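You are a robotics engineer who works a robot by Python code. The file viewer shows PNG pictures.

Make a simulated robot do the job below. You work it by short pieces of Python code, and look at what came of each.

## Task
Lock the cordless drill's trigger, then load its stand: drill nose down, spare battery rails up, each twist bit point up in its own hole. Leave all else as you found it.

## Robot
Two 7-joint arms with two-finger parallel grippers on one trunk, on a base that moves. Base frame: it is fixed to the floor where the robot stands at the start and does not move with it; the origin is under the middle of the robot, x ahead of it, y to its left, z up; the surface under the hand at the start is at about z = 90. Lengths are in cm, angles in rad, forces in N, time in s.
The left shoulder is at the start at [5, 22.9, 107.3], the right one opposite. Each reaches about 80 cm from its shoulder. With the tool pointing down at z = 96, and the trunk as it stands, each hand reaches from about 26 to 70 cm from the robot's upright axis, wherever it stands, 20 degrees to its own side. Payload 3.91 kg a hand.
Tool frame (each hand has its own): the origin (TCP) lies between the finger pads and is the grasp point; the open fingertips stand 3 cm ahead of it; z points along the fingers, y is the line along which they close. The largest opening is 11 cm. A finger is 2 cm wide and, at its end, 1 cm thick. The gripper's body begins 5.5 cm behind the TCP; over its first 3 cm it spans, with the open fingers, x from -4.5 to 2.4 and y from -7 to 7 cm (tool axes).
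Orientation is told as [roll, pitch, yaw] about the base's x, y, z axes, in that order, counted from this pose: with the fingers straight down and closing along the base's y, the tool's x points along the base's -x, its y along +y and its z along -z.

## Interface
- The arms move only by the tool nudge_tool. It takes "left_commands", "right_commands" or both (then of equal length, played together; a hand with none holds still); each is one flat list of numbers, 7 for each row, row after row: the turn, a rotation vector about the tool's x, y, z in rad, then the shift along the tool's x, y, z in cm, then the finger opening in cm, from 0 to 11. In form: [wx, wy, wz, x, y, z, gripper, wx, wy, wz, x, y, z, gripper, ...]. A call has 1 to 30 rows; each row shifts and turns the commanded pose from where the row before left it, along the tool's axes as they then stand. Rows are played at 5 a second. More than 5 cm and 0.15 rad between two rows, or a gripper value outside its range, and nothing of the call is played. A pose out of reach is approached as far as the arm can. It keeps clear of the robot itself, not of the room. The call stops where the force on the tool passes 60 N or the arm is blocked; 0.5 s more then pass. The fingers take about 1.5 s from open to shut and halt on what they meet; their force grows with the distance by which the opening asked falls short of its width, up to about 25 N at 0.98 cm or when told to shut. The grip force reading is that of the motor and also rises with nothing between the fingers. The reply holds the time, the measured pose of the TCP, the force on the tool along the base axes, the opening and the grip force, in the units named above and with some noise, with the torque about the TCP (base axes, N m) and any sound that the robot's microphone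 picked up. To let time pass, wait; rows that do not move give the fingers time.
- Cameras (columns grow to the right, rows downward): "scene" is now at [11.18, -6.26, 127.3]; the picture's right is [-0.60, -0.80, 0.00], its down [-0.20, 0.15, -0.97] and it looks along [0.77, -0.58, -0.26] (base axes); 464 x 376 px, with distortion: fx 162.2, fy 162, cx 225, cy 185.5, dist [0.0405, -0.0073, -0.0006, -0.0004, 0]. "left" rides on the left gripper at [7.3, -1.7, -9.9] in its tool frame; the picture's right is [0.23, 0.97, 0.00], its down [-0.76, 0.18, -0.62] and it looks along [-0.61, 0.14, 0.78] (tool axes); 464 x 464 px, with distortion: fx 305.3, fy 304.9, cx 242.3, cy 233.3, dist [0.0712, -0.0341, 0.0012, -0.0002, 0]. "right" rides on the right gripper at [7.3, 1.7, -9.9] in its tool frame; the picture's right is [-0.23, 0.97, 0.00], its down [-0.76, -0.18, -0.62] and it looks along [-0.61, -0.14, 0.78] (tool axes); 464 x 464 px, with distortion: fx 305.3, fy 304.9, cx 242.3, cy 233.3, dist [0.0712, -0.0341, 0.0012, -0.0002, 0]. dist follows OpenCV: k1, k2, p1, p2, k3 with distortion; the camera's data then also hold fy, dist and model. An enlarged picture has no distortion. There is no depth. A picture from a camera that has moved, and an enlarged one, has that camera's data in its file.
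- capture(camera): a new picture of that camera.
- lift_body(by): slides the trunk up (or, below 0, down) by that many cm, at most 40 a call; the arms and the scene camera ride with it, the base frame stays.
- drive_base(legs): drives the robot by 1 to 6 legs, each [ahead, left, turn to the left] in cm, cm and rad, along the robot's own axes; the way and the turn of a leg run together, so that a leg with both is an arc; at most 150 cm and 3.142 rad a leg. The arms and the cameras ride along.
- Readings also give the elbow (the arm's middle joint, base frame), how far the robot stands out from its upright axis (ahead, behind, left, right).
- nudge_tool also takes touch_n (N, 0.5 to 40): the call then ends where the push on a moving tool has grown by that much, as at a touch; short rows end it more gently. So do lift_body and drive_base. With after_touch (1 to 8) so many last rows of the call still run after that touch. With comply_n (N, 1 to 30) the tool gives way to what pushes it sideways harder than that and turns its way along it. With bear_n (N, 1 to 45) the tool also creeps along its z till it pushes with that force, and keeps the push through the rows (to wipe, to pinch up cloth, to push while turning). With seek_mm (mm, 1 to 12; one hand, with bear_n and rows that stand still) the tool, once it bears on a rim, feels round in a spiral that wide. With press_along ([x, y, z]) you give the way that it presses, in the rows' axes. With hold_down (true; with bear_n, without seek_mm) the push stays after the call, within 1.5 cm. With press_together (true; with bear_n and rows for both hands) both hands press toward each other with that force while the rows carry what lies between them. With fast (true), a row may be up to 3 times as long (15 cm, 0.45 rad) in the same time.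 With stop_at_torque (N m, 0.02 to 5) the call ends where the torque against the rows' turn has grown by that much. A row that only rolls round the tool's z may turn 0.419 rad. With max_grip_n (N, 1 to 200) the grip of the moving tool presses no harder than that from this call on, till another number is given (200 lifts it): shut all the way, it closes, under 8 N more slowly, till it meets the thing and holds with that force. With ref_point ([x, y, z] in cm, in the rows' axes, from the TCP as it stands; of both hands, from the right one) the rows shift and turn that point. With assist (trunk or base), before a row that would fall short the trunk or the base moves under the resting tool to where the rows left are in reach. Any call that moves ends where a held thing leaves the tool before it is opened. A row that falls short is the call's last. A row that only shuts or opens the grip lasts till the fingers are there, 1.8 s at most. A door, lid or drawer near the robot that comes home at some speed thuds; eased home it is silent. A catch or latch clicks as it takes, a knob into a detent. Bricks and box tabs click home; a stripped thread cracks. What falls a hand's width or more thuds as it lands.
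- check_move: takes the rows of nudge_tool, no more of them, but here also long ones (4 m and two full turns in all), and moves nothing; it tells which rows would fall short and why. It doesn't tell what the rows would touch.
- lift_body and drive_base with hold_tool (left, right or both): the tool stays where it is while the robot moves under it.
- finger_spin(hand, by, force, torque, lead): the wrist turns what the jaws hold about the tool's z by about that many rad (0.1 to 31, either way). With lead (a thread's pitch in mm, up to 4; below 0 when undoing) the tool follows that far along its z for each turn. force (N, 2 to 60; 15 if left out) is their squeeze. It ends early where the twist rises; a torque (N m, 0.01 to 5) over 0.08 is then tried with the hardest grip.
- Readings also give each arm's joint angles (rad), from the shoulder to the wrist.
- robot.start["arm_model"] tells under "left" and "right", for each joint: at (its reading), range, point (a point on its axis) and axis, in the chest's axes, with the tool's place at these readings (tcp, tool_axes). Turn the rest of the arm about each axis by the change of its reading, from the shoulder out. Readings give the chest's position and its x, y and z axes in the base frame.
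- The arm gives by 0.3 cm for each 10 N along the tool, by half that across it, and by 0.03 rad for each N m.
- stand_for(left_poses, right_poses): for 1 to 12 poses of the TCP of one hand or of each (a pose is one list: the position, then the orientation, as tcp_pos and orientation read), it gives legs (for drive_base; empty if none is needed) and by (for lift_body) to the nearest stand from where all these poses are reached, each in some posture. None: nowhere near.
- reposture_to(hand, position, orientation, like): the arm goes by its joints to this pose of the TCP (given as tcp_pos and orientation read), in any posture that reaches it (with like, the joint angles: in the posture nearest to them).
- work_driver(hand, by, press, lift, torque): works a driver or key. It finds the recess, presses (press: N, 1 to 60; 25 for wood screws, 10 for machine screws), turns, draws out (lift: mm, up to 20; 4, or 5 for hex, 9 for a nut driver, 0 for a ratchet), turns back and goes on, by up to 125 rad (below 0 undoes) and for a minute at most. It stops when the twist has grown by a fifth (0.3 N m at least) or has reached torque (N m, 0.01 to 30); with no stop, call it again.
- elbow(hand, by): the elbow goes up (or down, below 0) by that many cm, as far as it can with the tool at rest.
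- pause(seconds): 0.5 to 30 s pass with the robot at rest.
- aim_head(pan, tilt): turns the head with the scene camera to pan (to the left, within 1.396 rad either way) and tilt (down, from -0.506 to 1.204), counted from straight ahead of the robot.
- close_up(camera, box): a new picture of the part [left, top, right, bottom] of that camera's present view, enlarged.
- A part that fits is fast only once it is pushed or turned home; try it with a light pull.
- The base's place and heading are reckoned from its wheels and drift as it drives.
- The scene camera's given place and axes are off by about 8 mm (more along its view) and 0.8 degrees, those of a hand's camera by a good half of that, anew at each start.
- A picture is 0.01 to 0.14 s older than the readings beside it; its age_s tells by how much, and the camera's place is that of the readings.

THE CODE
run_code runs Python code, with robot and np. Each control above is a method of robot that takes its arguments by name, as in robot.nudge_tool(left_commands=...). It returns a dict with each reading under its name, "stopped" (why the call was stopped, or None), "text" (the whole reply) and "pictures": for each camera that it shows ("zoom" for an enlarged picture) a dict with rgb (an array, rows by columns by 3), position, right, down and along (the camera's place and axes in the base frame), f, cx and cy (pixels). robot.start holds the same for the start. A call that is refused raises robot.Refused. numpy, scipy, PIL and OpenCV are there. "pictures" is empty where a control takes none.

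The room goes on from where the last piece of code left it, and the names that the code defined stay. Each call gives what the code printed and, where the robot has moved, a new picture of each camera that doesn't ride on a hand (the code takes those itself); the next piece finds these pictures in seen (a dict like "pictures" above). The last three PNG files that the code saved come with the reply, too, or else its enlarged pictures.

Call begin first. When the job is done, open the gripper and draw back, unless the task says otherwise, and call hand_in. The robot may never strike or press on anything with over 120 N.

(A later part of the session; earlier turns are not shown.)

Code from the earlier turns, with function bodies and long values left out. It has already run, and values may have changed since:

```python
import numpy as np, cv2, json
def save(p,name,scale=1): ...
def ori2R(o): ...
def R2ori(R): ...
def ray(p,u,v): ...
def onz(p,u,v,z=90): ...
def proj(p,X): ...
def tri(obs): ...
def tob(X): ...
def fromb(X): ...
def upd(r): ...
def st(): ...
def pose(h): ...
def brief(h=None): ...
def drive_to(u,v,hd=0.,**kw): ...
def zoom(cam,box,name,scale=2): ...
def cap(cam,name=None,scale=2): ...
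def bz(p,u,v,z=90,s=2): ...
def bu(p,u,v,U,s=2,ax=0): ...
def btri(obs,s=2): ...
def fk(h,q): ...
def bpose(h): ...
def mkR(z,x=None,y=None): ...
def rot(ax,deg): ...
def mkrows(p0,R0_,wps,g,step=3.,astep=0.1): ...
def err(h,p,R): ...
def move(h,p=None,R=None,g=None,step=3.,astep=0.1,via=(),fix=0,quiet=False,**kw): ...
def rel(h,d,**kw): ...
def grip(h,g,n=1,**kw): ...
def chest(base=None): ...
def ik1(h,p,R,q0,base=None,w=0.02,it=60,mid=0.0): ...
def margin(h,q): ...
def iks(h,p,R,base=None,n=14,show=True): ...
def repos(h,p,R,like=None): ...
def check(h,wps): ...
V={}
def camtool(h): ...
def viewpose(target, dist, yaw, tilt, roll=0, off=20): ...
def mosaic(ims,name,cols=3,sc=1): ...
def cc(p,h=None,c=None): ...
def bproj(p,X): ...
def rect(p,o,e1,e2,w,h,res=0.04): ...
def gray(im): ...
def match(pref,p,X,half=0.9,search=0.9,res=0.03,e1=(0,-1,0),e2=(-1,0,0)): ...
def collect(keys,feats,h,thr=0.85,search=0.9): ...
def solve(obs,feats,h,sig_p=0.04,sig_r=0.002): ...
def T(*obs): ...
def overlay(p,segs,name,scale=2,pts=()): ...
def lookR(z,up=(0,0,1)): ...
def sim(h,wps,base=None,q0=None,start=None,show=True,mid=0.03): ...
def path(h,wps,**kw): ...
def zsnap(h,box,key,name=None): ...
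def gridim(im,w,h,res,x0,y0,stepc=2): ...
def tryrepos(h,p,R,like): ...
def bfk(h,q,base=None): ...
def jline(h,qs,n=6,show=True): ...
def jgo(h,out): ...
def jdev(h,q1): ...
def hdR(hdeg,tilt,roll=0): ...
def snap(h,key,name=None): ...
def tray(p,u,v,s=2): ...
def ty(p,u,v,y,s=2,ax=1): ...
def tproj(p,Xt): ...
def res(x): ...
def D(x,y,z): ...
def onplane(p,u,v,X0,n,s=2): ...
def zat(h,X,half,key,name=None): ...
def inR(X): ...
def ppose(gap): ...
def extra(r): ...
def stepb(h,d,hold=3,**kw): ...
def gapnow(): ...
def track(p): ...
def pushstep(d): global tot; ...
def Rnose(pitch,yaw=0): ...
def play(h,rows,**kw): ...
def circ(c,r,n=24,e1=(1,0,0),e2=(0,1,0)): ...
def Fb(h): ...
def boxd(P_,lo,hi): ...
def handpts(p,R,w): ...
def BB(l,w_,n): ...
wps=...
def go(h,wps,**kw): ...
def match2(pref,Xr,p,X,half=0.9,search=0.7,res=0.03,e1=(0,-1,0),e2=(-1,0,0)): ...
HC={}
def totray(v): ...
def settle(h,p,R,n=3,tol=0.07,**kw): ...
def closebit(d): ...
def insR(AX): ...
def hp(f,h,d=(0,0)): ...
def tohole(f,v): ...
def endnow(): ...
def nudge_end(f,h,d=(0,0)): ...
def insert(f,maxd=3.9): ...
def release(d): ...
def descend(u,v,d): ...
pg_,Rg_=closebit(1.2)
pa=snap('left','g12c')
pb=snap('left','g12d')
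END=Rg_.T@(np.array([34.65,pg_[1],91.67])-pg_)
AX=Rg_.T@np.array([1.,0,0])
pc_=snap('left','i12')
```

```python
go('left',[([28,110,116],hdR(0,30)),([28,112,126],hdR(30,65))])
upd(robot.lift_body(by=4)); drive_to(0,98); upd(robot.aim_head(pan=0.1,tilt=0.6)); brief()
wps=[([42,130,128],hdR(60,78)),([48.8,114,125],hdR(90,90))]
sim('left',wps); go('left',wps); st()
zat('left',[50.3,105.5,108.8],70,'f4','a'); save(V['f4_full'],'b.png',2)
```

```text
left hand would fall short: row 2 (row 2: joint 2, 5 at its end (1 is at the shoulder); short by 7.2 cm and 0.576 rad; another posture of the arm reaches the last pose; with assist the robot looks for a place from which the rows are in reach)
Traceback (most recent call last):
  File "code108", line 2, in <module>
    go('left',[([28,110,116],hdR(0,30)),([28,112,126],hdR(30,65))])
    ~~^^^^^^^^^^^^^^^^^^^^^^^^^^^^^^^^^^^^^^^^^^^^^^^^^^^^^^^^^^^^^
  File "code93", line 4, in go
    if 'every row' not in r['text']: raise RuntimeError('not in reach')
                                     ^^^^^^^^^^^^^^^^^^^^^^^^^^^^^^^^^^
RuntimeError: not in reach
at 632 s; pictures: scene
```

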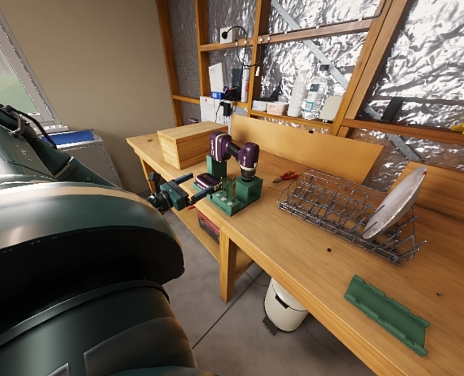

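```python
go('left',[([31,102,110],hdR(0,8)),([37,88,111],hdR(0,25)),([41,72,114],hdR(0,55)),([40,70,122],hdR(0,75))])
upd(robot.lift_body(by=4)); drive_to(-8,98); drive_to(0,98); upd(robot.aim_head(pan=0.1,tilt=0.6)); brief()
wps=[([48.8,114,125],hdR(90,90))]
sim('left',wps); go('left',wps); st()
zat('left',[50.3,105.5,108.8],70,'f4','a'); save(V['f4_full'],'b.png',2)
```

```text
every row is in reach
left at [ 39.92  70.2  121.76] err [-0.08  0.2  -0.24] [-0.06 -0.3  -0.29] F [-0.33  0.23 -0.3 ] w 10.99
left p [ 47.62 111.92 125.82] z [ 0.26  0.   -0.97] y [ 0. -1. -0.] F [0.07 0.44 0.  ] T [ 0.01 -0.04 -0.01] w 10.99 gf 0.1 q [ 1.6   0.54 -1.03  1.73  1.42 -2.01 -2.03] elb [ 32.54 135.27 128.42]
right p [ 40.19  64.29 126.92] z [ 0.57  0.1  -0.82] y [ 0.17 -0.98  0.  ] F [ 0.61 -0.18 -0.9 ] T [-0.02 -0.01 -0.01] w 6.55 gf 0.0 q [ 0.97  1.29 -0.27  2.18  1.49 -1.75 -2.59] elb [ 13.41  45.37 123.28]
t 645.0 base [-0.28 98.54] hd -0.003 chest z 126.61 stopped None
   [ 48.8 114.  125. ] q [ 1.82  0.57 -1.38  1.48  1.76 -1.91 -0.6 ] e 0.0 m 0.1 elb [ 31.22 136.13 133.72] wr [ 48.79 114.   144.  ]
every row is in reach
left at [ 48.89 113.97 125.02] err [ 0.09 -0.03  0.02] [-0.11 -0.23  0.32] F [-0.07  0.42  0.1 ] w 10.99
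at 649 s; pictures: scene, a.png, b.png
```

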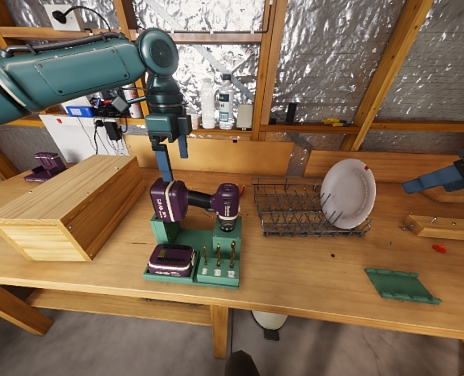

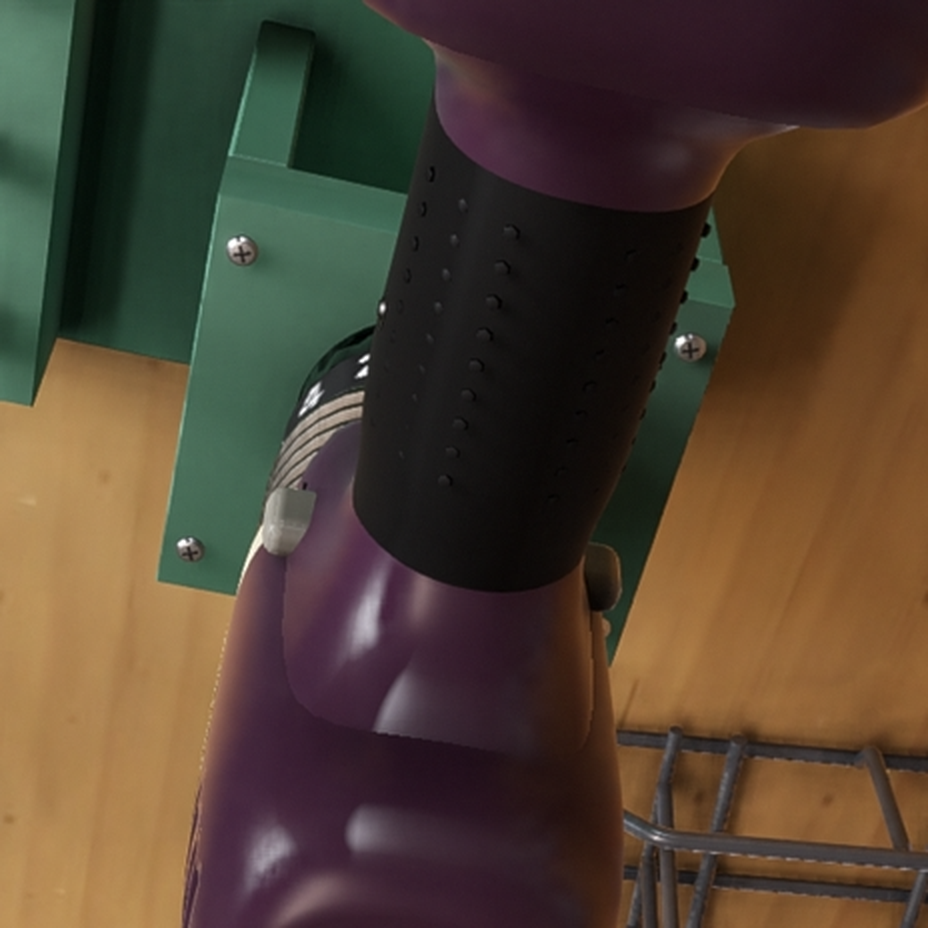

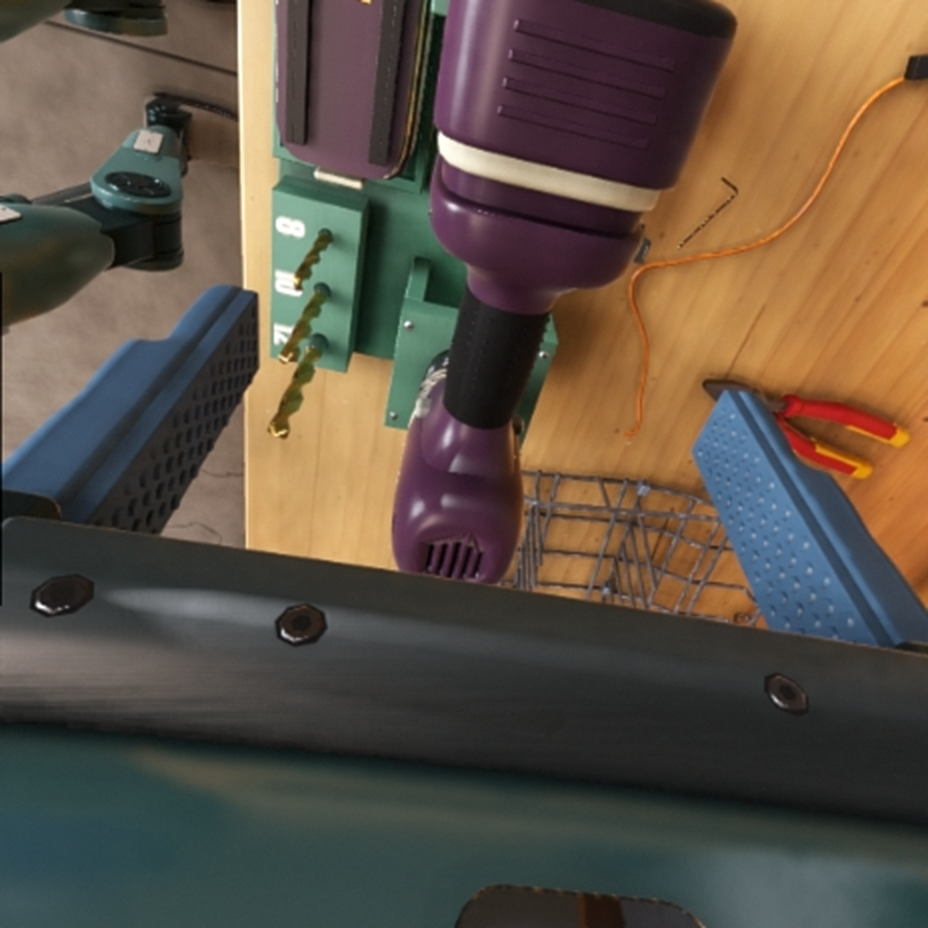

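```python
go('left',[([38,128,127],hdR(45,70))]); grip('right',11)
drive_to(-18,90); upd(robot.aim_head(pan=0.0,tilt=0.5)); upd(robot.pause(seconds=3)); brief()
snap('scene','end','a'); zat('scene',[45,110,101],42,'end2','b'); zat('scene',[65,35,95],70,'end3','c')
```

```text
every row is in reach
left at [ 37.73 128.15 127.07] err [-0.27  0.15  0.07] [-0.09  0.24 -0.09] F [ 0.21 -0.39 -0.6 ] w 10.99
right w 10.99 gf 0.0 F [0.86 0.01 0.9 ]
left p [ 20.55 119.51 126.91] z [ 0.24  0.24 -0.94] y [ 0.71 -0.71 -0.  ] F [-0.39 -0.21  0.6 ] T [ 0.03  0.01 -0.01] w 10.99 gf 0.1 q [ 2.27  1.09 -1.72  2.1   1.74 -1.89 -1.4 ] elb [  0.54 139.44 136.61]
right p [ 22.81  55.63 126.95] z [ 0.57  0.1  -0.82] y [ 0.17 -0.98  0.  ] F [0.53 0.24 0.  ] T [ 0.03 -0.01  0.02] w 10.99 gf 0.2 q [ 0.98  1.29 -0.27  2.17  1.5  -1.75 -2.59] elb [ -3.86  37.39 123.22]
t 658.7 base [-17.4   89.39] hd -0.005 chest z 126.57 stopped None
at 659 s; pictures: scene, a.png, b.png, c.png
```

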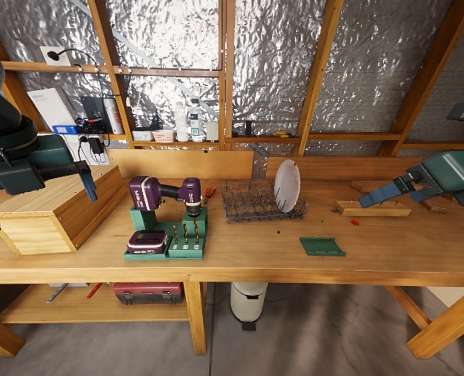

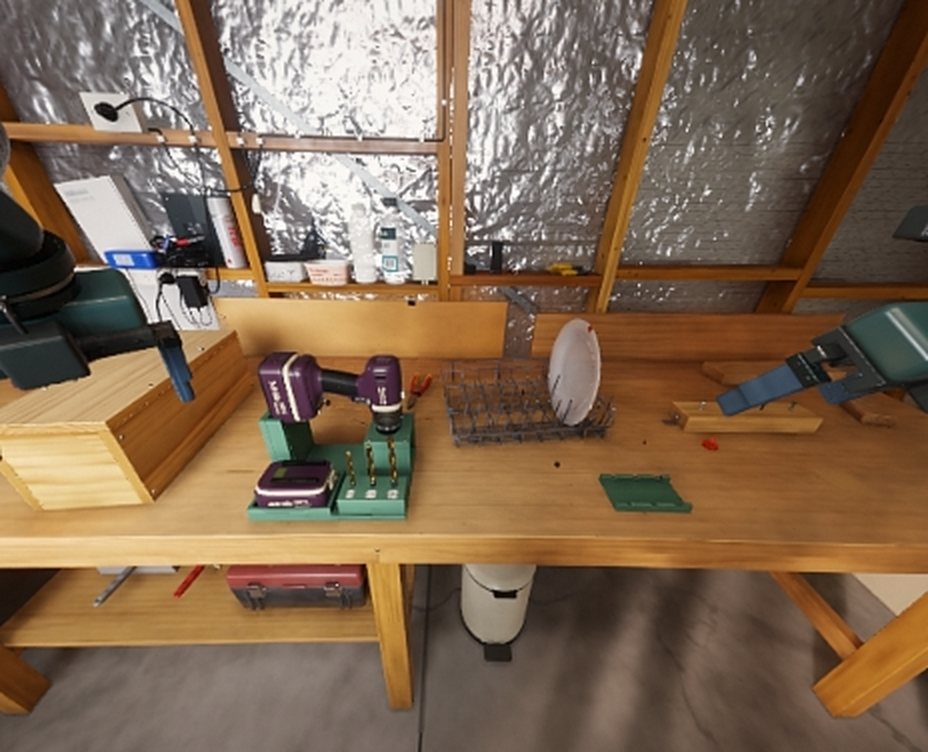

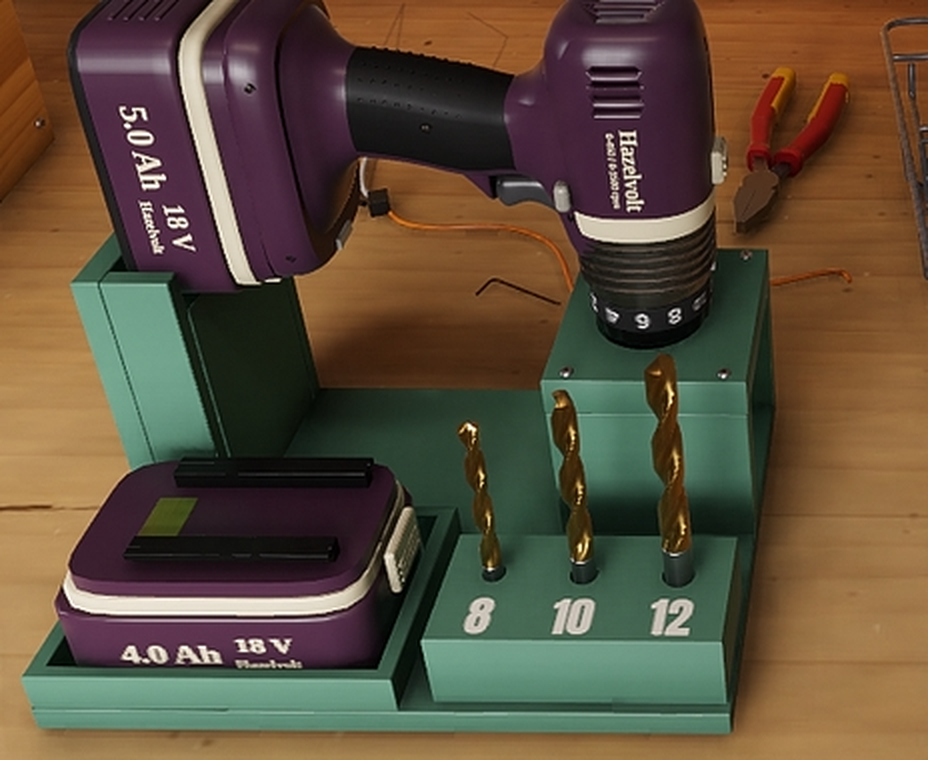

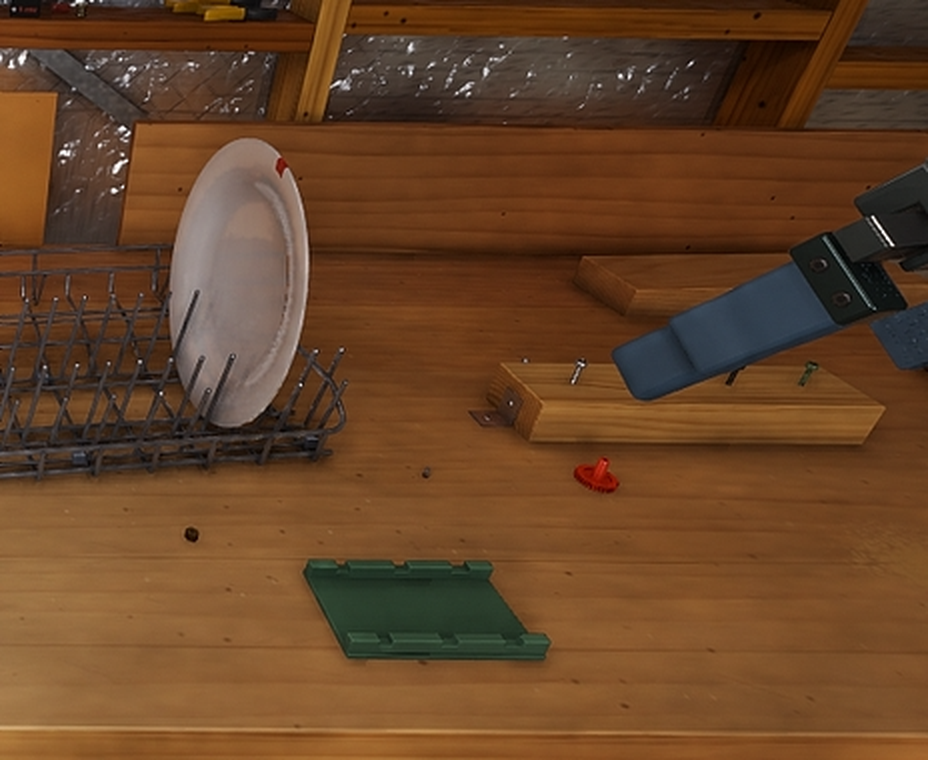

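Request:
hand_in()

```text
Handed in.
```

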